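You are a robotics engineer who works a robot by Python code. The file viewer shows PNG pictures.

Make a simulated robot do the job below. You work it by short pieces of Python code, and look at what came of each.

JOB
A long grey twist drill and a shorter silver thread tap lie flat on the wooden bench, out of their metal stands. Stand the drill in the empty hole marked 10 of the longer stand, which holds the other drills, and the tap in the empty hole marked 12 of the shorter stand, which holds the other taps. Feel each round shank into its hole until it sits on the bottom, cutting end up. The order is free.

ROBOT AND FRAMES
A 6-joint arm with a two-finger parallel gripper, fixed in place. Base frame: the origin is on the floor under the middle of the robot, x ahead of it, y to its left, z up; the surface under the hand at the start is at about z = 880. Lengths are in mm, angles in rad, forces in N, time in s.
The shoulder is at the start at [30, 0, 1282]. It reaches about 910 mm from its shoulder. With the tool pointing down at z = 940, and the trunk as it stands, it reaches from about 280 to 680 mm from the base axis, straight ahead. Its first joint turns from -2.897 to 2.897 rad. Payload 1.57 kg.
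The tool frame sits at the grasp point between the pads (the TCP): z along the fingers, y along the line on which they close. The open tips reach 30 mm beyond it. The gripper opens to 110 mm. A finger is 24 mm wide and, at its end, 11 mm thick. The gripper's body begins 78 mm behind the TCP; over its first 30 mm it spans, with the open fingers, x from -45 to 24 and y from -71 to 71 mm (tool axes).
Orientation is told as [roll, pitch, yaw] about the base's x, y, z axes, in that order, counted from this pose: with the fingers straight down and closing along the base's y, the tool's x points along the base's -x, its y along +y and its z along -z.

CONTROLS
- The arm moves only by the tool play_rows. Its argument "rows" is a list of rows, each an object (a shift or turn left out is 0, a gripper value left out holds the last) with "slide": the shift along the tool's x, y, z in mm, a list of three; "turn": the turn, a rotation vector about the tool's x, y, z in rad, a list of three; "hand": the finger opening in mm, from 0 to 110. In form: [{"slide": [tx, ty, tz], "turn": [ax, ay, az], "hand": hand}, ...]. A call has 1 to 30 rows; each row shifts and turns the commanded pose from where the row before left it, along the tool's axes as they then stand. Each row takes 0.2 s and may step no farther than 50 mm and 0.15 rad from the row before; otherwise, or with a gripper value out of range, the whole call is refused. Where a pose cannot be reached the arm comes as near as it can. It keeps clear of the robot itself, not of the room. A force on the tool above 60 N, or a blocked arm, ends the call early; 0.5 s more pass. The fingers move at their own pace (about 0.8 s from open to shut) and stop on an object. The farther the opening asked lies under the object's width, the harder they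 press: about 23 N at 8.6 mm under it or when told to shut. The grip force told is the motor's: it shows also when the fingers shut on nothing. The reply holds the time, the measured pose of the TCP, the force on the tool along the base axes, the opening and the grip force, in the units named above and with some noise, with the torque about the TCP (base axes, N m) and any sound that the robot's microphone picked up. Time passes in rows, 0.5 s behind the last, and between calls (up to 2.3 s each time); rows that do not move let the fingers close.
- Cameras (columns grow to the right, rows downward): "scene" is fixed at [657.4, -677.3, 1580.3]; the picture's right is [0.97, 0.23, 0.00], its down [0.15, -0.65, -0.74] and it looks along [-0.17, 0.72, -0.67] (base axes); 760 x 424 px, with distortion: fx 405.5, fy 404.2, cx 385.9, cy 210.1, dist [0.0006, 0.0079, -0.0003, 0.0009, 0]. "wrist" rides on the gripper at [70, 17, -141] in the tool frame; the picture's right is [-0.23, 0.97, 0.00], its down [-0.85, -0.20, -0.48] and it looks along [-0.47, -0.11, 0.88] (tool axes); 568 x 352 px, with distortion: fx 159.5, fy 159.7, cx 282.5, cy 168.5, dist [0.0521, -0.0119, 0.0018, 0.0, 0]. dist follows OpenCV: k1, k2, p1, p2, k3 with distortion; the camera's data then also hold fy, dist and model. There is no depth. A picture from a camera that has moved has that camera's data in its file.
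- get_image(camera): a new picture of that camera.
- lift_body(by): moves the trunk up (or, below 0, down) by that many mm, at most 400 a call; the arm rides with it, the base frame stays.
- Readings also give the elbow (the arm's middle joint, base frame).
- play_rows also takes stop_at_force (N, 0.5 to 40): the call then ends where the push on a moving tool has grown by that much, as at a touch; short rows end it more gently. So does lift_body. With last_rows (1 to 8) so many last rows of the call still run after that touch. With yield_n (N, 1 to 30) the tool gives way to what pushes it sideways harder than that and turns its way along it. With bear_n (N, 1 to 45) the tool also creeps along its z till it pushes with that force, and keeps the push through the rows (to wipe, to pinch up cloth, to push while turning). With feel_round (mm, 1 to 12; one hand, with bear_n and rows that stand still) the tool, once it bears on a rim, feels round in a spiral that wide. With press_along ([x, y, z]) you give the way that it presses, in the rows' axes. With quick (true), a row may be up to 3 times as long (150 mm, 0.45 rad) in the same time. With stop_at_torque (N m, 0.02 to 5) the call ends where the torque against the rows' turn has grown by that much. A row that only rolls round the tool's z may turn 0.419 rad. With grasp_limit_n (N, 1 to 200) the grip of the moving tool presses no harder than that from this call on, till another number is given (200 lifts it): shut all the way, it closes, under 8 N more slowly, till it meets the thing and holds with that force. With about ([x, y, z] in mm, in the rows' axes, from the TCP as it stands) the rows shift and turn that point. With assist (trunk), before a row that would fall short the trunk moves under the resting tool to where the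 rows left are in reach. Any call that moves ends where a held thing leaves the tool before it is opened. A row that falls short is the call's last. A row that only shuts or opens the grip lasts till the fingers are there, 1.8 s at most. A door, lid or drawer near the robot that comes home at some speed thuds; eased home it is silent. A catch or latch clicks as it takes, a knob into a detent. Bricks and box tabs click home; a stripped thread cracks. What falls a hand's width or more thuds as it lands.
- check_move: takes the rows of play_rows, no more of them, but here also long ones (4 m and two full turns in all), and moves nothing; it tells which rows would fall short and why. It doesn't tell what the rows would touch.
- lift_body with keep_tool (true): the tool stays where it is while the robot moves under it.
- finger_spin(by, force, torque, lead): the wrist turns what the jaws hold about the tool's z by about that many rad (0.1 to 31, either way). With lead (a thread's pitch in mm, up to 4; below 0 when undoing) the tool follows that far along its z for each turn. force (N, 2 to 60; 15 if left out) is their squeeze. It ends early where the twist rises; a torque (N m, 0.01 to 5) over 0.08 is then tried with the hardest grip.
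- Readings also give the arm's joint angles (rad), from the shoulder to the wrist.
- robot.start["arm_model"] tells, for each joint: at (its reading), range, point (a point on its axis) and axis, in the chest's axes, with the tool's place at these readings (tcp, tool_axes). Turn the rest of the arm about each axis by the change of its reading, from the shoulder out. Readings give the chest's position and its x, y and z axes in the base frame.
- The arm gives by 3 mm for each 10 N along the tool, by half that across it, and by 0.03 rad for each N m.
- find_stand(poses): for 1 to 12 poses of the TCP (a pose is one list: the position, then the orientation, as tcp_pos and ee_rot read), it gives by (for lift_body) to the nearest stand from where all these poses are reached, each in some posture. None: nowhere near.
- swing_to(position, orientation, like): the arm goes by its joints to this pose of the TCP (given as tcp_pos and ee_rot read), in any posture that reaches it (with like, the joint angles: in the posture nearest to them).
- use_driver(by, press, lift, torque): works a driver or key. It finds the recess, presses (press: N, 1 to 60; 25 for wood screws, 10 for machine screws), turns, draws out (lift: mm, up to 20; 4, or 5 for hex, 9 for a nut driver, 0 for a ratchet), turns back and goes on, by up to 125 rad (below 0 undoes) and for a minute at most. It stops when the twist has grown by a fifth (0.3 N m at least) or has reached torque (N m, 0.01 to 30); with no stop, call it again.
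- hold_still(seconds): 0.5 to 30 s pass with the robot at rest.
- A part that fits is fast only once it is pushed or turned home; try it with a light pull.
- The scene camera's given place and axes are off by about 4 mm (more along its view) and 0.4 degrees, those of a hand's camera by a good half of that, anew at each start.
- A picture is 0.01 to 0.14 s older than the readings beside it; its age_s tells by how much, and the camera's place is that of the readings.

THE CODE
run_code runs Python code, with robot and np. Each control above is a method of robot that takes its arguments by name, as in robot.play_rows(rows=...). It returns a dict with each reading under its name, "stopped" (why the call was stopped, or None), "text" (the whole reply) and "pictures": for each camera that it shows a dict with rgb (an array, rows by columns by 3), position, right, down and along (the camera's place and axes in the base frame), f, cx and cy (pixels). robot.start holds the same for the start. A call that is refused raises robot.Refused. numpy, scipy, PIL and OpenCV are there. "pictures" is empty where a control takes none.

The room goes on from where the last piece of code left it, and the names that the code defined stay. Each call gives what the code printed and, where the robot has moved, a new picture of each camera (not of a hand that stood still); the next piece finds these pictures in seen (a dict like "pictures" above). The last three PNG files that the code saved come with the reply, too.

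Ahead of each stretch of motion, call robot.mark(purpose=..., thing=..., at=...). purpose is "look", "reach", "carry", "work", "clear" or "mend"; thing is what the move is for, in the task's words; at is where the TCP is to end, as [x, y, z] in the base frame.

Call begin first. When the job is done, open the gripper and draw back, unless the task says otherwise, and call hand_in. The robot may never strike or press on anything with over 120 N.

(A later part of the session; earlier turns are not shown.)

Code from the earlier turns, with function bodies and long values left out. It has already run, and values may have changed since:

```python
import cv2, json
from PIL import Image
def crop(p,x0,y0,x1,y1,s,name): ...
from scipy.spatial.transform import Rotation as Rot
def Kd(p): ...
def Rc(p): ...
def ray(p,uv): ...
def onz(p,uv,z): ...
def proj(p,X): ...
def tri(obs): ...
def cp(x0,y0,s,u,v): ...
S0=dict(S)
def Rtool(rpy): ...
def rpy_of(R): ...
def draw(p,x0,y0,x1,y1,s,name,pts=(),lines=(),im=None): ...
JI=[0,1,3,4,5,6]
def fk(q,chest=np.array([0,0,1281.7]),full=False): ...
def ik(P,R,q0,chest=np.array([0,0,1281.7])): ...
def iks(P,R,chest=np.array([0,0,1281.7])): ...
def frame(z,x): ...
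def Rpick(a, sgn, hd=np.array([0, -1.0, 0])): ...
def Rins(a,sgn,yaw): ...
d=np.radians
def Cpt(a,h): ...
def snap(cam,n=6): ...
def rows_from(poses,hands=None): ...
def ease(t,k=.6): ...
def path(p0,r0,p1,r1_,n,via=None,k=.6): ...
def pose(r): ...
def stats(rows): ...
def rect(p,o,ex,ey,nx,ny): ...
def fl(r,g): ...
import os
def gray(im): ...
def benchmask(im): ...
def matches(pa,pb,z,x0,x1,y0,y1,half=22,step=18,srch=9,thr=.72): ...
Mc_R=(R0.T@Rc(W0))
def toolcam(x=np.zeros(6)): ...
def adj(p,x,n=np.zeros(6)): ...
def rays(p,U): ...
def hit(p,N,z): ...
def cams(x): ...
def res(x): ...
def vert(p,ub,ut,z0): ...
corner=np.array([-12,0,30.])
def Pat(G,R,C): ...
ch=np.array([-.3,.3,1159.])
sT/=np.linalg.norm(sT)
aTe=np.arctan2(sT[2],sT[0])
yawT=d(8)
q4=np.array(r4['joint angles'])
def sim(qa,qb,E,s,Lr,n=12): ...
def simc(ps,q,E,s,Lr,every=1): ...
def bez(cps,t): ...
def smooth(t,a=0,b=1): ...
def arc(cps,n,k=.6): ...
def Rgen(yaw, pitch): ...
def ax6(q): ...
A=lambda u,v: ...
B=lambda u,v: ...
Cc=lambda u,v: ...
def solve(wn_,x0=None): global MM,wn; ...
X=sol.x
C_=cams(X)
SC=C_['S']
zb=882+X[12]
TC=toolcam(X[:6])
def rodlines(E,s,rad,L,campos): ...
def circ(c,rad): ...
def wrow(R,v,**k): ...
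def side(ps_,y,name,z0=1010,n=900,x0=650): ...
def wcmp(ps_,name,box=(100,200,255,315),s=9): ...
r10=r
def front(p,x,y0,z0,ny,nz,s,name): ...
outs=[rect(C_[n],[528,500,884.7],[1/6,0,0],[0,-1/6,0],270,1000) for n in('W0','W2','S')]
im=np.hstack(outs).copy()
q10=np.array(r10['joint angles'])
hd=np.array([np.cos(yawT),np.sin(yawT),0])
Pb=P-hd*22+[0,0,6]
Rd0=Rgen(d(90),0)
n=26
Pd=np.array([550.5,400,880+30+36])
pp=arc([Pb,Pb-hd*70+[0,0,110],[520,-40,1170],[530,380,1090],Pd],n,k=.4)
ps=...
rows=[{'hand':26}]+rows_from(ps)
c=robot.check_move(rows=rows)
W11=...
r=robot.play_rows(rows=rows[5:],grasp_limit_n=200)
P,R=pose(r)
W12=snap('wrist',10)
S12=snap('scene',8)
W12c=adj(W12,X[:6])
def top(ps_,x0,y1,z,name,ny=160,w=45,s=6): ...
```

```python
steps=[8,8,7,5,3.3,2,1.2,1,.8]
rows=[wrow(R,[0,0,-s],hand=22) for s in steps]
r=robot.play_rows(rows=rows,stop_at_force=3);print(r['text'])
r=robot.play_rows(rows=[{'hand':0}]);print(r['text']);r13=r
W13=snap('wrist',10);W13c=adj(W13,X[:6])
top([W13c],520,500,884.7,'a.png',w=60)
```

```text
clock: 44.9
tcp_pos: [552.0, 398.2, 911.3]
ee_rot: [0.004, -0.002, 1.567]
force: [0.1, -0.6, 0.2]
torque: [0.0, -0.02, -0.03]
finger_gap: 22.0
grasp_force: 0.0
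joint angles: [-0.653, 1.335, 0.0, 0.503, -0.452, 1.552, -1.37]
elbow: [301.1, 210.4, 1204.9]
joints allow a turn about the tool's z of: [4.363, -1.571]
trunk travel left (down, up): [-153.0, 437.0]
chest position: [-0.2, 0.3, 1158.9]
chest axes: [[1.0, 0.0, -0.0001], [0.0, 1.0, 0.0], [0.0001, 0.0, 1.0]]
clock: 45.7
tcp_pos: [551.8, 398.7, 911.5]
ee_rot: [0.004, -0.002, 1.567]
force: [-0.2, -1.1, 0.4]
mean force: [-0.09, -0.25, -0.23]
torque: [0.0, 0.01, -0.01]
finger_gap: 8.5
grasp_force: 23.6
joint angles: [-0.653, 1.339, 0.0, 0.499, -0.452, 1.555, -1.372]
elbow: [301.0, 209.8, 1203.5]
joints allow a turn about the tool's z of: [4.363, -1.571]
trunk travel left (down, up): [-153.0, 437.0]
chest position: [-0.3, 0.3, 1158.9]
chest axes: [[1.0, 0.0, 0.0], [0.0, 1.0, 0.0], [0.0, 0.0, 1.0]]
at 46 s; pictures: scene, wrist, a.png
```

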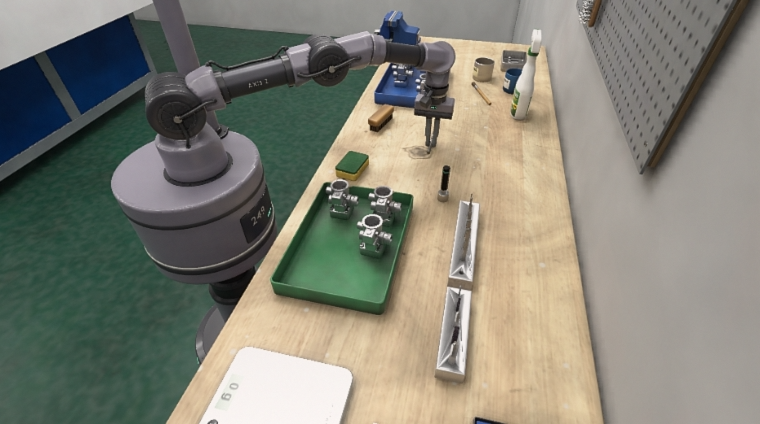

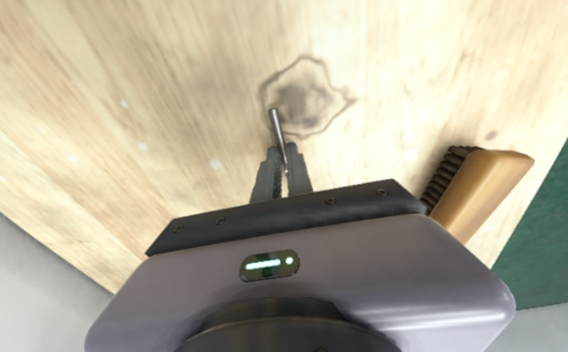

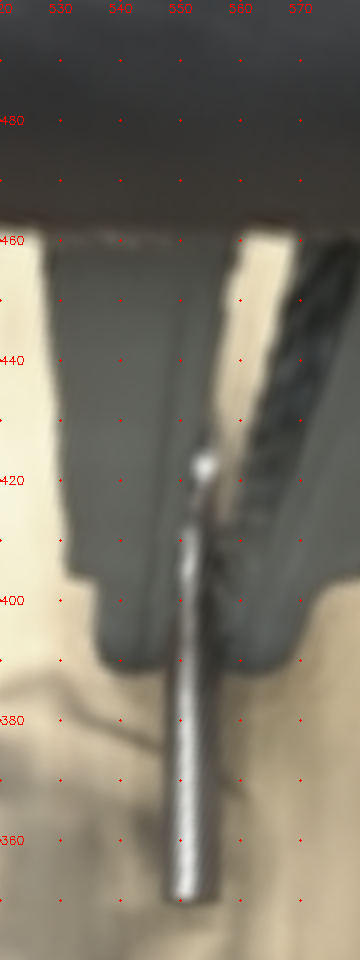

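```python
aD=d(25);CD=Cpt(aD,4.3);print(CD)
HD=np.array([690.6,-117.5,913.])
for yaw in(25,30,35,40):
  for zc in(941,975,1020):
    Rr=Rins(aD,1,d(yaw));Pp=np.array([HD[0],HD[1],zc])-Rr@CD
    q,e=ik(Pp,Rr,[.47,.97,0,1.7,1.71,1.07,-2.8],ch)
    print(yaw,zc,q[JI],'%.3f'%e)
  Pp=np.array([HD[0],HD[1],941])-Rr@CD
  print('   cam',[(Pp+Rr@np.array(v)).round() for v in((95,-4,-160),(95,38,-160),(86,-4,-140),(86,38,-140))])
  print('   body',[(Pp+Rr@np.array(v)).round() for v in((24,-71,-78),(24,71,-78),(24,-71,-135),(24,71,-135))])
Rg2=Rpick(aD,1)
for G in([505,295,884.5],[515,280,884.5]):
    print(G,ik(np.array(G)-Rg2@CD,Rg2,q4,ch))
```

```text
[-6.91  0.   27.63]
25 941 [ 0.47  1.    1.65  1.69  1.03 -2.92] 0.000
25 975 [ 0.47  0.92  1.68  1.65  1.01 -2.85] 0.000
25 1020 [ 0.47  0.82  1.7   1.6   0.98 -2.74] 0.000
   cam [array([ 499., -211.,  928.]), array([ 481., -173.,  928.]), array([ 519., -202.,  928.]), array([ 501., -164.,  928.])]
   body [array([ 622., -228.,  958.]), array([562., -99., 958.]), array([ 575., -250.,  982.]), array([ 515., -121.,  982.])]
30 941 [ 0.5   1.04  1.57  1.52  1.08 -2.85] 0.000
30 975 [ 0.5   0.96  1.6   1.49  1.06 -2.79] 0.000
30 1020 [ 0.5   0.86  1.62  1.44  1.05 -2.69] 0.000
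   cam [array([ 508., -228.,  928.]), array([ 487., -191.,  928.]), array([ 527., -217.,  928.]), array([ 506., -180.,  928.])]
   body [array([ 632., -233.,  958.]), array([ 561., -110.,  958.]), array([ 587., -259.,  982.]), array([ 516., -136.,  982.])]
35 941 [ 0.52  1.07  1.48  1.37  1.13 -2.79] 0.000
35 975 [ 0.52  0.99  1.51  1.34  1.13 -2.73] 0.000
35 1020 [ 0.52  0.9   1.53  1.29  1.12 -2.64] 0.000
   cam [array([ 518., -243.,  928.]), array([ 494., -209.,  928.]), array([ 536., -230.,  928.]), array([ 512., -196.,  928.])]
   body [array([ 642., -238.,  958.]), array([ 561., -122.,  958.]), array([ 600., -268.,  982.]), array([ 518., -151.,  982.])]
40 941 [ 0.53  1.11  1.37  1.22  1.2  -2.73] 0.000
40 975 [ 0.53  1.04  1.4   1.19  1.21 -2.68] 0.000
40 1020 [ 0.53  0.95  1.43  1.15  1.21 -2.6 ] 0.000
   cam [array([ 530., -258.,  928.]), array([ 503., -225.,  928.]), array([ 547., -243.,  928.]), array([ 520., -211.,  928.])]
   body [array([ 653., -242.,  958.]), array([ 562., -133.,  958.]), array([ 613., -275.,  982.]), array([ 522., -166.,  982.])]
[505, 295, 884.5] (array([-0.7 ,  1.17,  0.  ,  0.92, -0.82,  1.62, -1.23]), np.float64(1.2001481756566589e-09))
[515, 280, 884.5] (array([-0.67,  1.16,  0.  ,  0.94, -0.82,  1.6 , -1.24]), np.float64(1.05264670633018e-09))
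at 46 s; pictures: none, as the robot has not moved
```

```python
S13=snap('scene',12);P,R=pose(r13)
def cambox(P,R,w=21):
    c=np.array([70,17,-141.]);al=Mc_R[:,2];rt=Mc_R[:,0];dn_=Mc_R[:,1]
    V=[P+R@(c+i*w*rt+j*14*dn_+k*al) for k in(-3,-24) for i,j in((1,1),(1,-1),(-1,-1),(-1,1),(1,1))]
    return [V[:5],V[5:]]
S13c=adj(S13,X[6:12])
draw(S13c,405,45,470,125,10,'a.png');
draw(S13c,405,45,470,125,10,'b.png',lines=cambox(P,R))
for ub,ut in(((272,283),(272,280)),):pass
draw(SC,365,285,405,325,16,'t1.png');draw(adj(W11,X[:6]),410,0,450,40,16,'t2.png')
Image.fromarray(np.hstack([np.array(Image.open('t1.png')),np.array(Image.open('t2.png'))])).save('c.png');os.remove('t1.png');os.remove('t2.png')
```

```text
at 46 s; pictures: a.png, b.png, c.png
```

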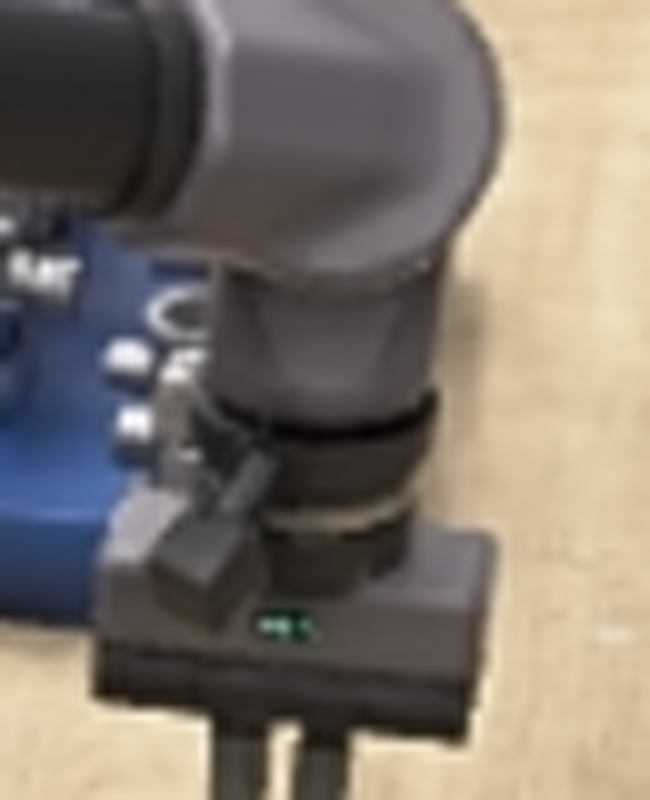

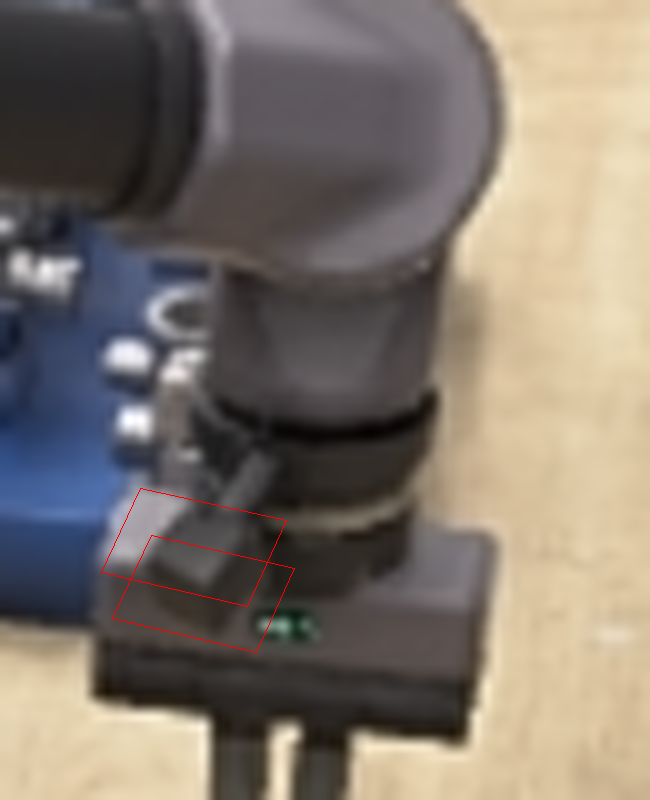

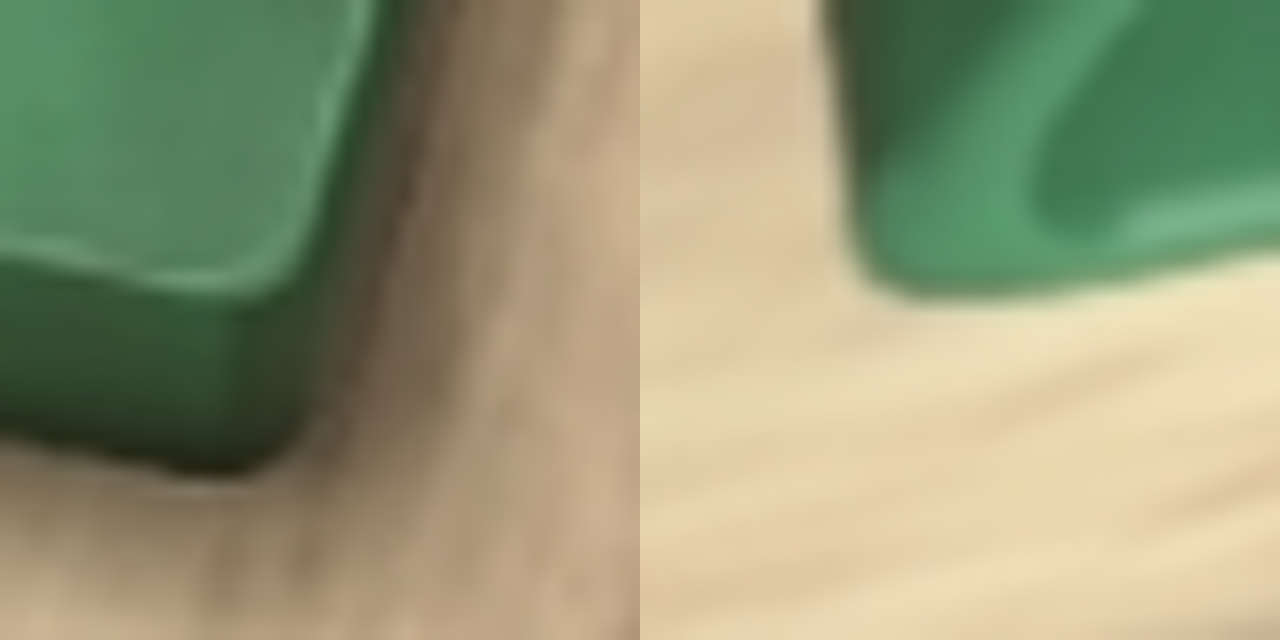

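```python
print('rim',tri([(SC,cp(365,285,16,275,285)),(adj(W11,X[:6]),cp(410,0,16,245,280))]),vert(SC,cp(365,285,16,200,478),cp(365,285,16,215,295),zb))
P,R=pose(r13)
Pe=np.array([507,288,P[2]+2.5])
robot.mark(purpose='carry',thing='twist drill, nearer for a tilted grip',at=[507,288,float(P[2])])
pp=arc([P,P+[0,0,20],Pe+[0,0,22],Pe],9,k=.8)
rows=rows_from([(p,R) for p in pp])
r=robot.play_rows(rows=rows);print(r['text'])
P_,R_=pose(r)
k=int(np.ceil((P_[2]-P[2]+1.5)/.8))
r=robot.play_rows(rows=[wrow(R_,[0,0,-.8])]*k,stop_at_force=2);print(r['text']);r14=r
W14=snap('wrist',10);W14c=adj(W14,X[:6]);S14=snap('scene',8)
top([W14c,adj(S14,X[6:12])],480,390,884.5,'a.png',w=60)
```

```text
rim (array([ 547.65, -235.59,  924.75]), [np.float64(0.8113529121727242), np.float64(0.8113529121727308)]) (array([ 537.96, -236.29,  879.64]), array([ 540.32, -235.66,  919.01]))
clock: 48.0
tcp_pos: [504.8, 290.2, 914.4]
ee_rot: [0.004, -0.002, 1.567]
force: [0.9, 0.6, 0.4]
torque: [-0.04, 0.01, 0.02]
finger_gap: 8.5
grasp_force: 23.1
joint angles: [-0.545, 0.922, 0.0, 1.367, -0.26, 1.0, -1.292]
elbow: [282.4, 153.0, 1336.1]
joints allow a turn about the tool's z of: [4.189, -1.571]
trunk travel left (down, up): [-153.0, 437.0]
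chest position: [-0.2, 0.3, 1158.9]
chest axes: [[1.0, 0.0, -0.0001], [0.0, 1.0, 0.0], [0.0001, 0.0, 1.0]]
clock: 49.5
tcp_pos: [506.1, 289.4, 912.1]
ee_rot: [0.004, -0.002, 1.567]
force: [1.2, 0.0, -0.3]
torque: [0.06, -0.01, -0.02]
finger_gap: 8.5
grasp_force: 22.6
joint angles: [-0.545, 0.925, 0.0, 1.368, -0.258, 0.993, -1.29]
elbow: [284.0, 149.3, 1335.7]
joints allow a turn about the tool's z of: [4.189, -1.571]
trunk travel left (down, up): [-153.0, 437.0]
chest position: [-0.3, 0.3, 1158.9]
chest axes: [[1.0, 0.0, 0.0], [0.0, 1.0, 0.0], [0.0, 0.0, 1.0]]
stopped in row 5: the force on the tool changed by as much as was asked; the commanded pose now lies on the row's line, as far along as the tool got
at 49 s; pictures: scene, wrist, a.png
```

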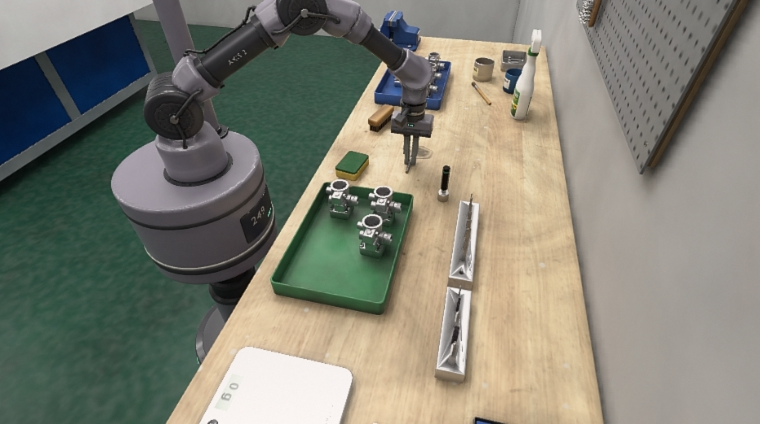

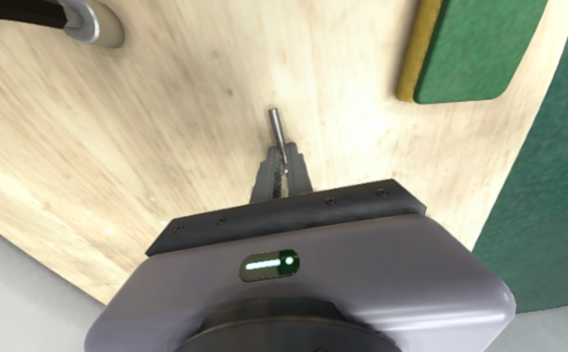

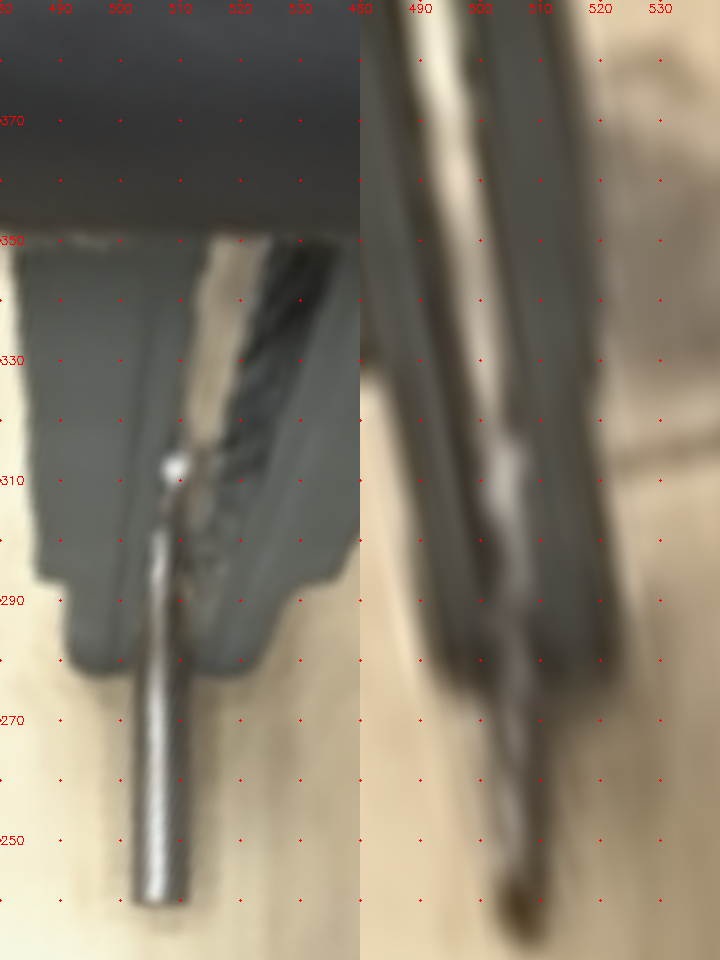

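```python
aD=d(26);CD=Cpt(aD,4.3);Rg2=Rpick(aD,1)
P,R=pose(r14)
c0=P+R@corner
Pt=Pat([506.6,297,879.7+4.3+2.6],Rg2,CD);c1=Pt+Rg2@corner;print(c0,c1)
robot.mark(purpose='reach',thing='twist drill',at=(Pt-[0,0,2.6]).tolist())
pc=path(c0,R,c1,Rg2,6,via=[(c0+c1)/2+[0,0,3]])
ps=[(c-Rr@corner,Rr) for c,Rr in pc]
rows=[{'hand':22}]+rows_from(ps)
r=robot.play_rows(rows=rows);print(r['text']);r15=r
P,R=pose(r);print('corner',P+R@corner)
W15=snap('wrist',10);W15c=adj(W15,X[:6]);S15=snap('scene',8)
top([W15c,adj(S15,X[6:12])],480,390,884.5,'a.png',w=60)
```

```text
[506.03 301.46 882.12] [506.6  300.36 882.3 ]
clock: 51.5
tcp_pos: [506.4, 302.8, 914.3]
ee_rot: [-0.002, 0.449, 1.569]
force: [0.1, 0.7, 0.2]
torque: [0.02, -0.01, -0.01]
finger_gap: 22.0
grasp_force: 0.0
joint angles: [-0.709, 1.19, 0.0, 0.881, -0.845, 1.66, -1.244]
elbow: [282.5, 215.7, 1253.4]
joints allow a turn about the tool's z of: [4.189, -1.745]
trunk travel left (down, up): [-153.0, 437.0]
chest position: [-0.2, 0.3, 1158.9]
chest axes: [[1.0, 0.0, -0.0001], [0.0, 1.0, 0.0], [0.0001, 0.0, 1.0]]
corner [506.46 300.59 882.06]
at 52 s; pictures: scene, wrist, a.png
```

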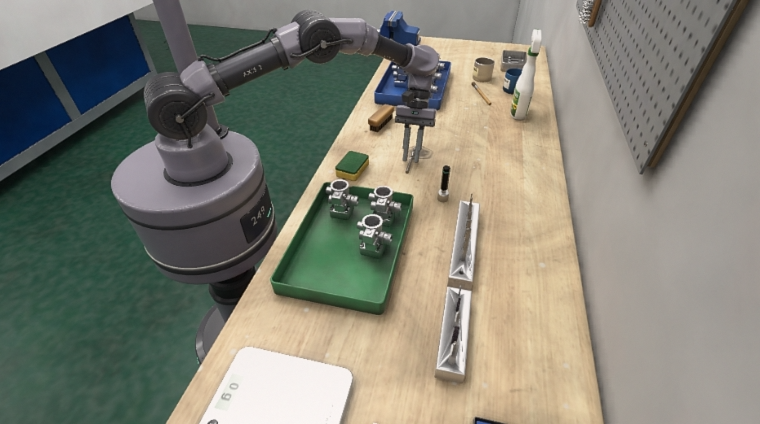

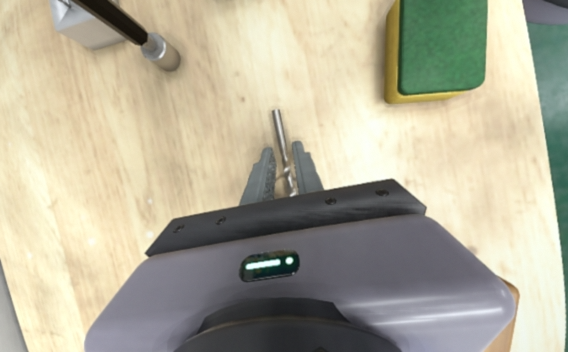

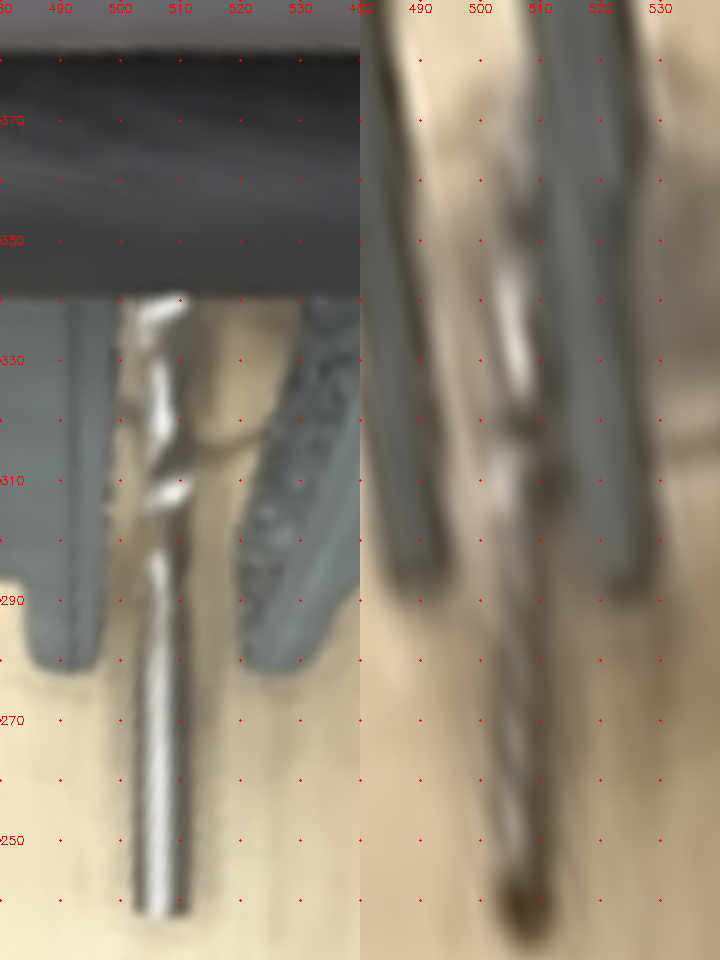

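```python
rows=[wrow(R,[.1,-1.5,-.6])]*2+[wrow(R,[0,0,-.7])]*6
r=robot.play_rows(rows=rows,stop_at_force=2.5);print(r['text'])
P,R=pose(r);print('corner',P+R@corner)
r=robot.play_rows(rows=[{'hand':0}]);print(r['text']);r16=r
P,R=pose(r);print('corner',P+R@corner)
W16=snap('wrist',12);W16c=adj(W16,X[:6]);S16=snap('scene',8)
top([W16c,adj(S16,X[6:12])],480,390,884.5,'a.png',w=60)
```

```text
clock: 53.4
tcp_pos: [507.7, 300.9, 912.1]
ee_rot: [-0.002, 0.449, 1.571]
force: [-0.4, 0.3, 0.6]
torque: [-0.01, 0.02, -0.01]
finger_gap: 22.1
grasp_force: 0.1
joint angles: [-0.705, 1.187, 0.0, 0.894, -0.841, 1.646, -1.237]
elbow: [284.5, 214.0, 1252.4]
joints allow a turn about the tool's z of: [4.189, -1.745]
trunk travel left (down, up): [-153.0, 437.0]
chest position: [-0.3, 0.3, 1158.9]
chest axes: [[1.0, 0.0, 0.0], [0.0, 1.0, 0.0], [0.0, 0.0, 1.0]]
stopped in row 7: the force on the tool changed by as much as was asked; the commanded pose now lies on the row's line, as far along as the tool got
corner [507.76 298.69 879.86]
clock: 54.1
tcp_pos: [507.6, 300.9, 912.1]
ee_rot: [-0.002, 0.449, 1.571]
force: [-0.8, -0.9, 0.3]
mean force: [-0.16, 0.04, 0.02]
torque: [0.01, 0.0, -0.03]
finger_gap: 8.9
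grasp_force: 23.0
joint angles: [-0.705, 1.187, 0.0, 0.894, -0.84, 1.646, -1.237]
elbow: [284.5, 214.0, 1252.4]
joints allow a turn about the tool's z of: [4.189, -1.745]
trunk travel left (down, up): [-153.0, 437.0]
chest position: [-0.3, 0.3, 1158.9]
chest axes: [[1.0, 0.0, 0.0], [0.0, 1.0, 0.0], [0.0, 0.0, 1.0]]
corner [507.66 298.69 879.86]
at 54 s; pictures: scene, wrist, a.png
```

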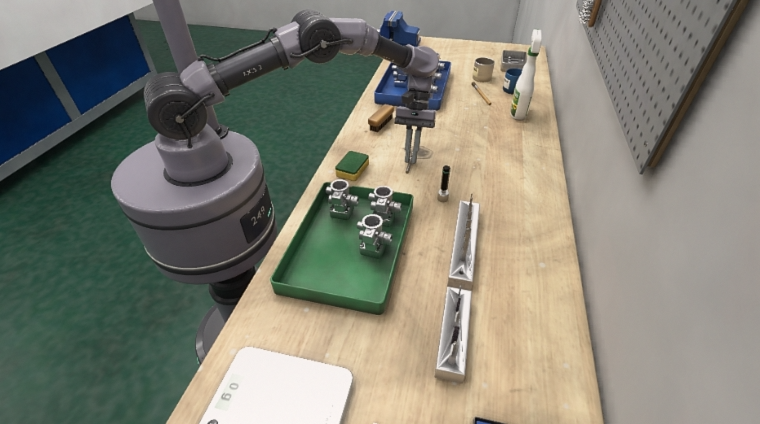

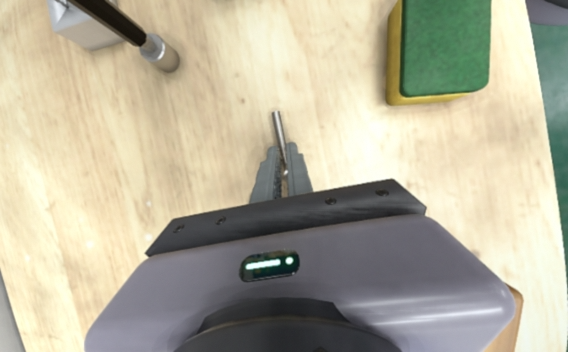

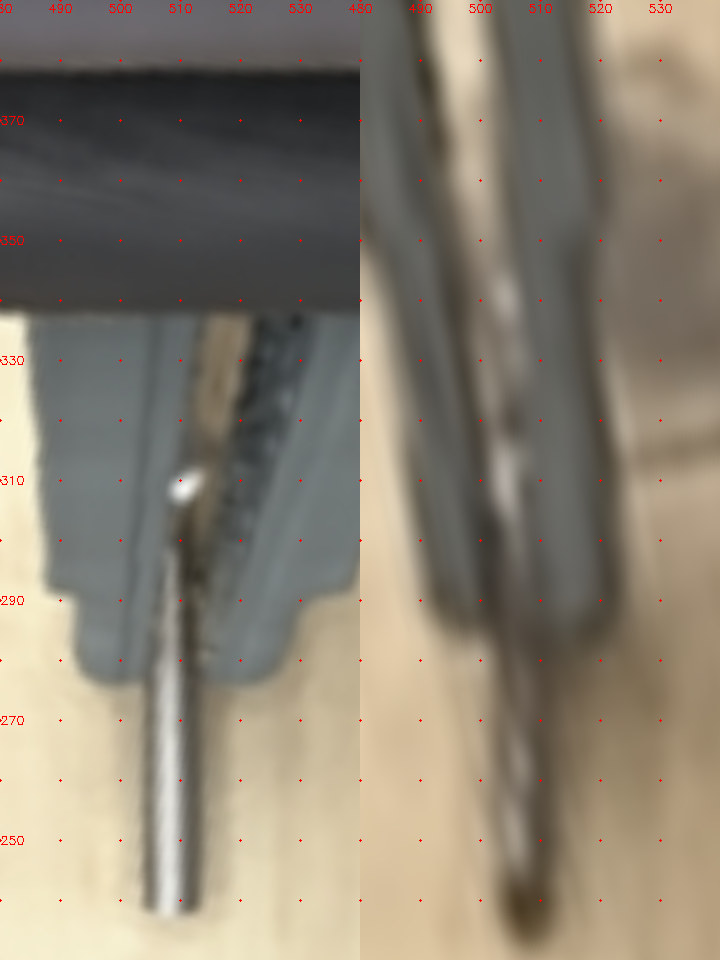

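```python
P16,R16=pose(r16)
sD=R16.T@np.array([0,-1.,0]);sD[1]=0;sD/=np.linalg.norm(sD);aDe=np.arctan2(sD[2],sD[0])
ED=R16.T@(np.array([508.0,238.2,884.4])-P16);print(sD,np.degrees(aDe),ED)
draw(TC,255,95,315,175,12,'a.png',im=W16['rgb'],lines=rodlines(ED,sD,4.65,50,TC['position']))
yawD=d(28);RiD=Rins(aDe,1,yawD);print(RiD@sD)
PpreD=HD+[0,0,9]-RiD@ED
n=30
pp=arc([P16,P16+[0,-5,250],[540,60,1150],[610,-190,1130],PpreD+[-12,-8,80],PpreD],n,k=.85)
ps=[(pp[i],Rgen(d(90)+(yawD-d(90))*smooth(i/n,.08,.85),-aDe+d(90)*smooth(i/n,.12,.88))) for i in range(n+1)]
print(stats(rows_from(ps)));qs=simc(ps,np.array(r16['joint angles']),ED,sD,134)
obst={'carb1':([376,38],45,976),'carb2':([484,38],45,976),'carb3':([484,-65],45,976),'black':([618,153],15,995),'drill9':([690.5,-81.5],5,1013),'drill8':([690.5,-45.5],5,1003),'tap4':([690.5,-178],3,948),'tap6':([690.5,-214],4,956),'tap8':([690.5,-250],5,964),'tap10':([691,-286],5,972)}
hp=[np.array([x,y,z],float) for x in(-45,24) for y in np.linspace(-71,71,9) for z in(-78,-105,-135)]+[np.array([x,y,z],float) for x,z in((95,-160),(86,-140),(70,-141)) for y in(5,30)]+[np.array([x,y,z],float) for x in(-12,12) for y,z in((-16,30),(16,30),(-22,5),(22,5),(-22,-30),(22,-30))]+[ED-sD*t for t in np.linspace(0,134,8)]+[np.array([45*np.cos(t),45*np.sin(t),z]) for t in np.linspace(0,6.28,8) for z in(-160,-200,-243,-280)]
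hp=np.array(hp)
def clear(ps):
    for k,(c,rad,zt) in obst.items():
        best=(1e9,0)
        for i,(p,R_) in enumerate(ps):
            Q=p+hp@R_.T;dh=np.maximum(np.linalg.norm(Q[:,:2]-c,axis=1)-rad,0);dz=np.maximum(Q[:,2]-zt,0);m=np.hypot(dh,dz).min()
            if m<best[0]: best=(round(m,1),i)
        print(k,best,end='; ')
clear(ps+[(PpreD-[0,0,k],RiD) for k in(10,20,30,37)])
```

```text
[0.9  0.   0.43] 25.725739165477872 [44.46 -0.28 52.17]
[-0. -0. -1.]
(np.float64(31.946400561019765), np.float64(0.11222475528184211))
0 [-0.7   1.19  0.89 -0.84  1.65 -1.24] 0.000 tcp [508. 301. 912.] shank [508. 238. 884.] tip [508. 372. 884.] cam [ 491.  285. 1097.]
1 [-0.7   1.18  0.89 -0.84  1.66 -1.25] 0.000 tcp [508. 301. 917.] shank [508. 238. 890.] tip [508. 372. 890.] cam [ 491.  285. 1103.]
2 [-0.7   1.16  0.89 -0.85  1.67 -1.26] 0.000 tcp [508. 300. 926.] shank [508. 238. 898.] tip [508. 372. 898.] cam [ 491.  284. 1111.]
3 [-0.7   1.15  0.89 -0.86  1.7  -1.27] 0.000 tcp [508. 299. 938.] shank [507. 237. 910.] tip [509. 371. 910.] cam [ 491.  283. 1124.]
4 [-0.69  1.12  0.9  -0.86  1.73 -1.28] 0.000 tcp [508. 297. 953.] shank [506. 235. 925.] tip [511. 369. 926.] cam [ 490.  280. 1138.]
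5 [-0.68  1.07  0.93 -0.83  1.72 -1.27] 0.000 tcp [508. 294. 971.] shank [505. 232. 941.] tip [513. 366. 946.] cam [ 490.  271. 1155.]
6 [-0.65  1.01  0.97 -0.79  1.7  -1.26] 0.000 tcp [509. 288. 990.] shank [504. 228. 958.] tip [517. 361. 969.] cam [ 489.  258. 1174.]
7 [-0.62  0.94  1.03 -0.73  1.67 -1.25] 0.000 tcp [ 511.  279. 1011.] shank [503. 221. 975.] tip [522. 352. 993.] cam [ 488.  240. 1193.]
8 [-0.58  0.86  1.1  -0.67  1.63 -1.23] 0.000 tcp [ 513.  266. 1032.] shank [502. 211. 993.] tip [ 527.  340. 1019.] cam [ 486.  218. 1211.]
9 [-0.53  0.78  1.17 -0.6   1.57 -1.22] 0.000 tcp [ 516.  249. 1053.] shank [ 503.  197. 1009.] tip [ 534.  323. 1045.] cam [ 484.  190. 1227.]
10 [-0.47  0.7   1.25 -0.52  1.5  -1.21] 0.000 tcp [ 519.  228. 1071.] shank [ 505.  180. 1024.] tip [ 542.  301. 1069.] cam [ 480.  159. 1240.]
11 [-0.4   0.63  1.33 -0.42  1.42 -1.21] 0.000 tcp [ 524.  203. 1086.] shank [ 508.  160. 1035.] tip [ 551.  275. 1091.] cam [ 476.  124. 1249.]
12 [-0.32  0.56  1.41 -0.32  1.34 -1.23] 0.000 tcp [ 529.  176. 1099.] shank [ 513.  138. 1044.] tip [ 560.  245. 1110.] cam [ 471.   87. 1253.]
13 [-0.23  0.5   1.48 -0.21  1.25 -1.27] 0.000 tcp [ 536.  147. 1109.] shank [ 519.  115. 1050.] tip [ 570.  213. 1126.] cam [ 466.   50. 1252.]
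14 [-0.14  0.46  1.55 -0.09  1.17 -1.32] 0.000 tcp [ 542.  117. 1116.] shank [ 527.   91. 1054.] tip [ 580.  179. 1140.] cam [ 460.   14. 1248.]
15 [-0.04  0.42  1.6   0.04  1.09 -1.39] 0.000 tcp [ 550.   86. 1120.] shank [ 536.   66. 1056.] tip [ 590.  144. 1151.] cam [ 455.  -21. 1240.]
16 [ 0.05  0.41  1.65  0.18  1.02 -1.49] 0.000 tcp [ 558.   55. 1122.] shank [ 546.   41. 1056.] tip [ 600.  108. 1159.] cam [ 450.  -54. 1228.]
17 [ 0.14  0.4   1.69  0.34  0.97 -1.6 ] 0.000 tcp [ 566.   25. 1122.] shank [ 558.   15. 1055.] tip [ 609.   72. 1165.] cam [ 446.  -84. 1214.]
18 [ 0.23  0.42  1.72  0.5   0.93 -1.73] 0.000 tcp [ 576.   -5. 1120.] shank [ 571.  -10. 1052.] tip [ 618.   37. 1169.] cam [ 443. -112. 1197.]
19 [ 0.3   0.44  1.74  0.66  0.91 -1.87] 0.000 tcp [ 585.  -33. 1116.] shank [ 585.  -34. 1048.] tip [ 626.    3. 1170.] cam [ 443. -137. 1178.]
20 [ 0.37  0.48  1.75  0.81  0.9  -2.01] 0.000 tcp [ 596.  -60. 1110.] shank [ 600.  -57. 1042.] tip [ 635.  -29. 1168.] cam [ 445. -159. 1158.]
21 [ 0.42  0.53  1.74  0.95  0.91 -2.15] 0.000 tcp [ 607.  -85. 1102.] shank [ 615.  -79. 1034.] tip [ 644.  -58. 1163.] cam [ 448. -178. 1135.]
22 [ 0.46  0.58  1.73  1.08  0.92 -2.28] 0.000 tcp [ 618. -106. 1091.] shank [ 631.  -98. 1024.] tip [ 653.  -83. 1155.] cam [ 454. -194. 1111.]
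23 [ 0.49  0.65  1.72  1.2   0.94 -2.4 ] 0.000 tcp [ 630. -122. 1076.] shank [ 646. -113. 1010.] tip [ 662. -103. 1143.] cam [ 462. -205. 1085.]
24 [ 0.5   0.71  1.7   1.31  0.96 -2.51] 0.000 tcp [ 641. -132. 1059.] shank [ 660. -122.  994.] tip [ 670. -116. 1128.] cam [ 471. -210. 1058.]
25 [ 0.5   0.77  1.69  1.41  0.98 -2.62] 0.000 tcp [ 650. -136. 1041.] shank [ 672. -124.  977.] tip [ 677. -122. 1111.] cam [ 478. -210. 1033.]
26 [ 0.5   0.83  1.68  1.47  1.01 -2.7 ] 0.000 tcp [ 656. -136. 1024.] shank [ 680. -123.  961.] tip [ 682. -123. 1095.] cam [ 485. -208. 1010.]
27 [ 0.5   0.87  1.66  1.5   1.02 -2.74] 0.000 tcp [ 661. -134. 1010.] shank [ 685. -121.  947.] tip [ 685. -121. 1081.] cam [ 489. -206.  994.]
28 [ 0.49  0.9   1.65  1.52  1.02 -2.76] 0.000 tcp [ 664. -132.  998.] shank [ 688. -119.  936.] tip [ 688. -119. 1070.] cam [ 492. -204.  982.]
29 [ 0.49  0.92  1.64  1.53  1.02 -2.78] 0.000 tcp [ 665. -131.  990.] shank [ 690. -118.  927.] tip [ 690. -118. 1061.] cam [ 494. -203.  974.]
30 [ 0.48  0.93  1.63  1.54  1.02 -2.78] 0.000 tcp [ 666. -130.  985.] shank [ 691. -118.  922.] tip [ 691. -118. 1056.] cam [ 494. -202.  969.]
max dq [0.09 0.08 0.   0.08 0.16 0.09 0.14]
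carb1 (np.float64(138.8), 14); carb2 (np.float64(81.3), 15); carb3 (np.float64(28.4), 34); black (np.float64(95.5), 12); drill9 (np.float64(14.8), 30); drill8 (np.float64(50.6), 30); tap4 (np.float64(28.7), 34); tap6 (np.float64(60.8), 34); tap8 (np.float64(60.3), 34); tap10 (np.float64(78.7), 34);
at 54 s; pictures: a.png
```

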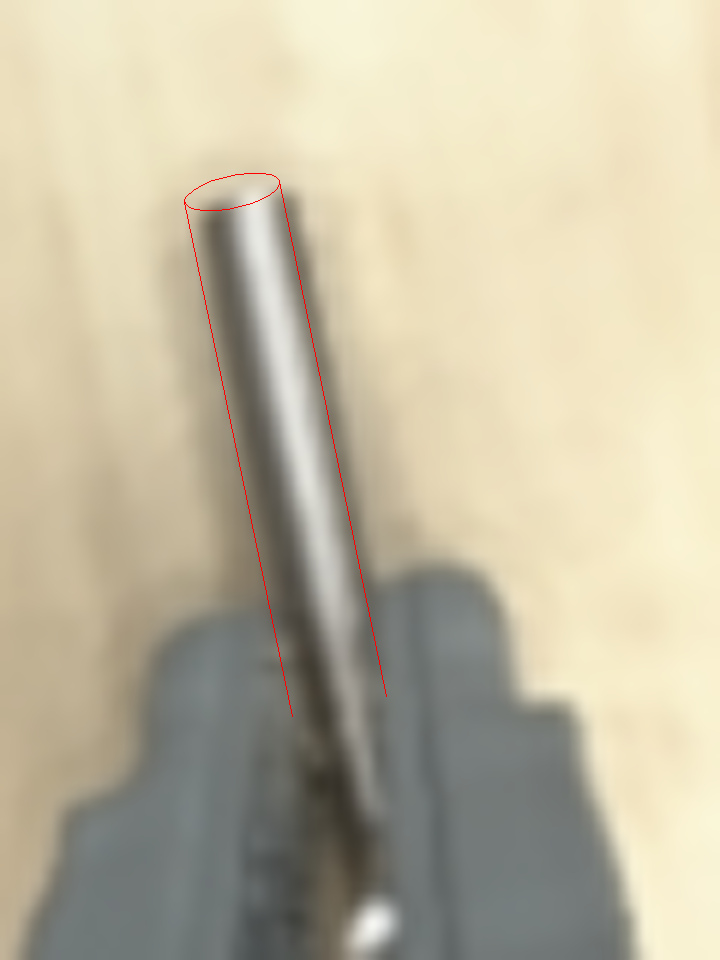

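```python
ED=ED+np.array([0,1.0,0])-sD*0.7
PpreD=HD+[0,0,10]-RiD@ED
pp=arc([P16,P16+[0,-5,250],[540,60,1150],[610,-190,1130],PpreD+[-12,-8,80],PpreD],n,k=.85)
ps=[(pp[i],Rgen(d(90)+(yawD-d(90))*smooth(i/n,.08,.85),-aDe+d(90)*smooth(i/n,.12,.88))) for i in range(n+1)]
ps[0]=(P16,R16)
rows=rows_from(ps);c=robot.check_move(rows=rows);print(c['text'])
if 'every row' in c['text']:
    robot.mark(purpose='carry',thing='twist drill',at=(PpreD-[0,0,38]).tolist())
    r=robot.play_rows(rows=rows);print(r['text']);r17=r
    P,R=pose(r);np.set_printoptions(precision=3,suppress=True);print('shank',P+R@ED,'axis',R@sD)
    W17=snap('wrist',16);S17=snap('scene',16);W17c=adj(W17,X[:6]);S17c=adj(S17,X[6:12])
    draw(W17c,240,70,330,160,11,'a.png')
    draw(W17c,240,70,330,160,11,'b.png',lines=rodlines(P+R@ED,R@sD,4.65,40,W17c['position'])+[circ(HD,5.5)])
    draw(S17c,438,210,488,290,12,'c.png',lines=rodlines(P+R@ED,R@sD,4.65,134,S17c['position'])+[circ(HD,5.5)])
```

```text
every row is in reach
clock: 60.5
tcp_pos: [666.6, -131.2, 987.3]
ee_rot: [-0.014, -1.118, 0.505]
force: [0.9, 0.1, -1.3]
torque: [0.01, 0.02, 0.0]
finger_gap: 8.8
grasp_force: 22.7
joint angles: [0.485, 0.923, 0.0, 1.63, 1.536, 1.016, -2.779]
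elbow: [293.2, -137.5, 1334.5]
joints allow a turn about the tool's z of: [5.76, -0.175]
trunk travel left (down, up): [-153.0, 437.0]
chest position: [-0.2, 0.3, 1158.9]
chest axes: [[1.0, 0.0, -0.0001], [0.0, 1.0, 0.0], [0.0001, 0.0, 1.0]]
shank [ 690.645 -117.918  925.193] axis [-0.    -0.007 -1.   ]
at 61 s; pictures: scene, wrist, a.png, b.png, c.png
```

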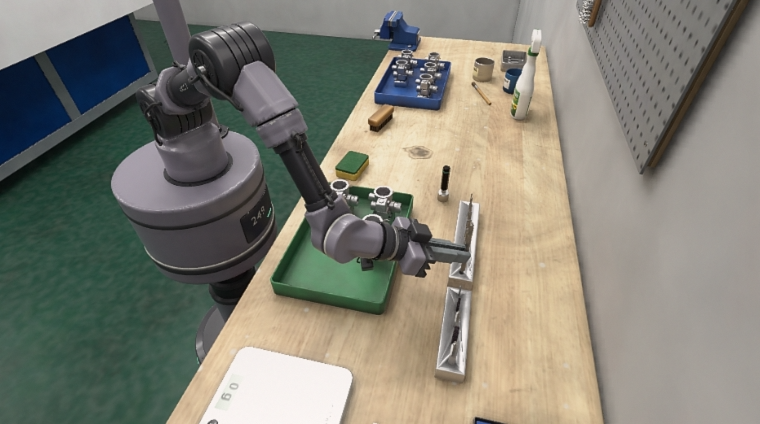

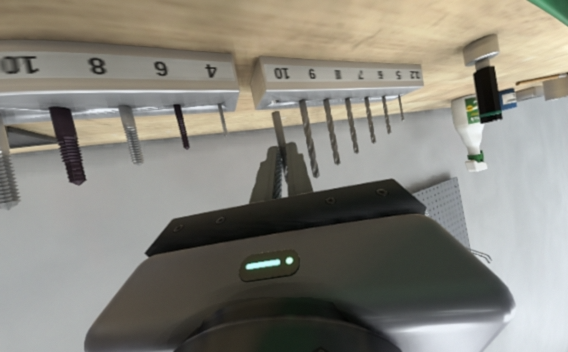

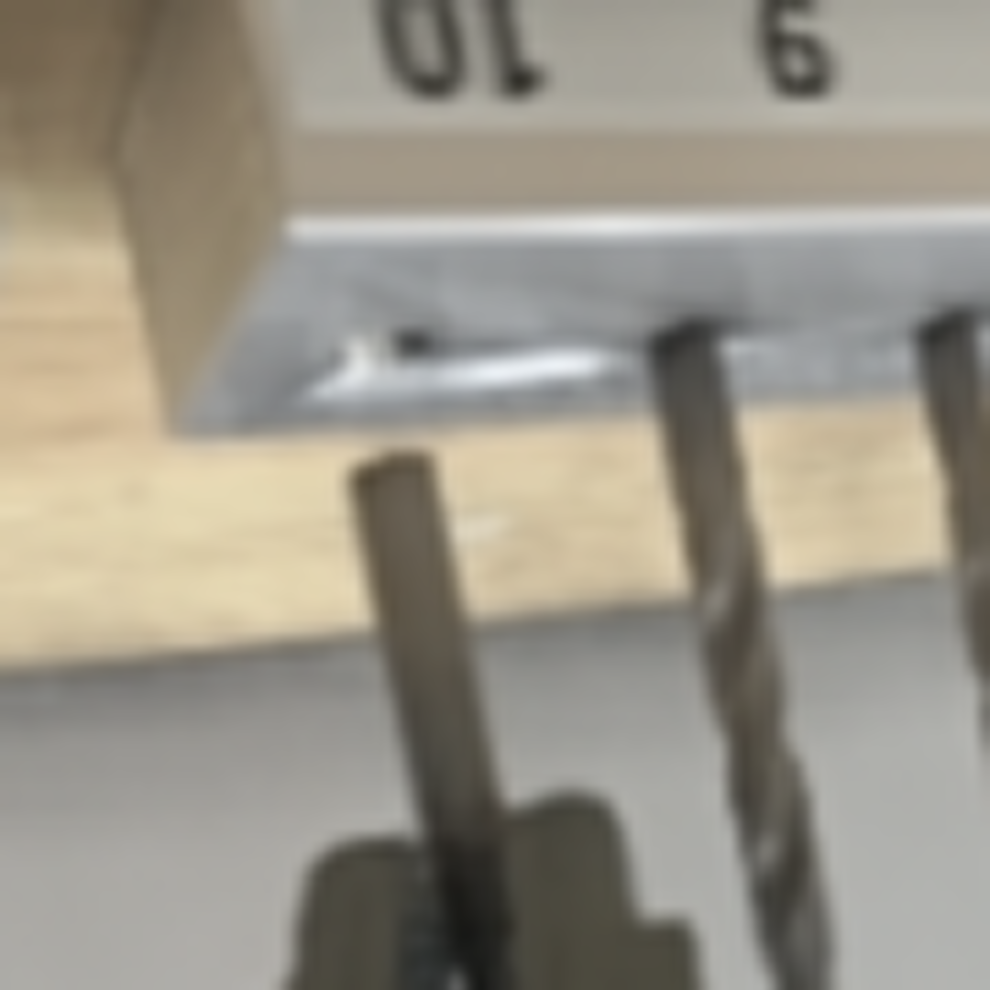

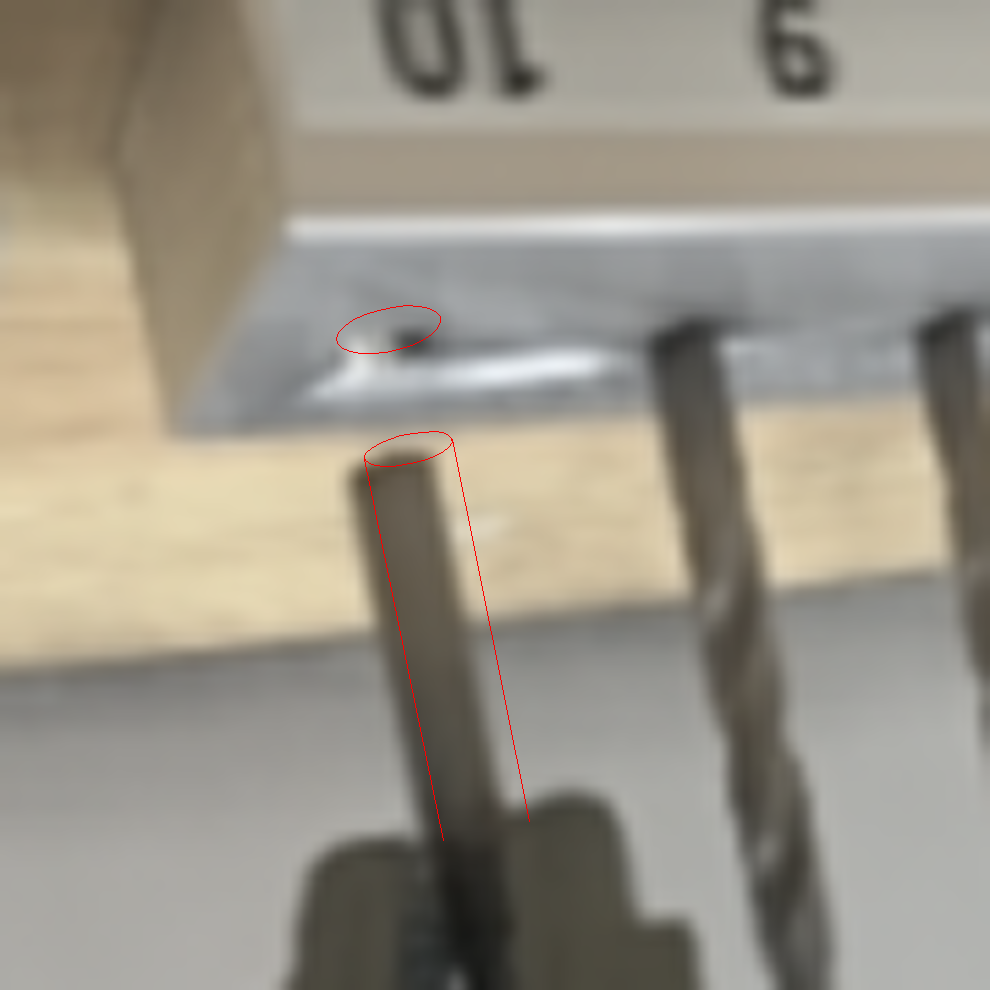

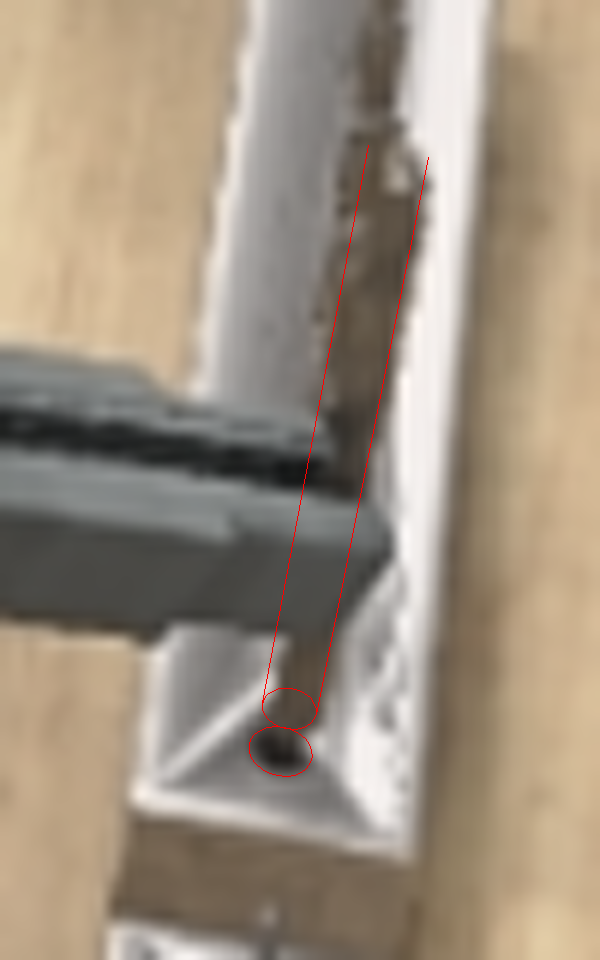

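```python
S17=snap('scene',30);S17c=adj(S17,X[6:12])
Sbg=dict(S0);Sbg['rgb']=np.mean([p['rgb'].astype(float) for p in(S12,S13,S14,S15,S16)],0).round().astype(np.uint8)
def side2(ps_,y,name,x0=672,z0=1070,w=40,h=175,s=6):
    outs=[rect(adj(p,X[6:12]),[x0,y,z0],[1/(s*1.6),0,0],[0,0,-1/s],int(w*s*1.6),h*s) for p in ps_]
    outs.append(np.clip(128+2*(outs[1].astype(int)-outs[0]),0,255).astype(np.uint8))
    im=np.hstack(outs).copy();Wd=outs[0].shape[1]
    for k in range(len(outs)):
        for x in(HD[0]-5,HD[0],HD[0]+5):
            for z in range(0,h,5): cv2.circle(im,(k*Wd+int(round((x-x0)*s*1.6)),z*s),1,(255,0,0),-1)
    for z in range(10,h,20): cv2.putText(im,str(z0-z),(0,z*s+4),0,.4,(255,0,0))
    Image.fromarray(im).save(name)
side2([Sbg,S17],-117.5,'a.png')
draw(W17c,250,82,320,122,16,'b.png')
im=rect(W17c,[655,-20,914.5],[1/7,0,0],[0,-1/7,0],560,900).copy()
for x in range(660,735,10):
    cv2.putText(im,str(x),((x-655)*7-12,12),0,.4,(255,0,0))
    for y in range(-20,-150,-10): cv2.circle(im,((x-655)*7,(-20-y)*7),1,(255,0,0),-1)
for y in range(-30,-150,-10): cv2.putText(im,str(y),(0,(-20-y)*7+4),0,.4,(255,0,0))
Image.fromarray(im).save('c.png')
```

```text
at 61 s; pictures: a.png, b.png, c.png
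```

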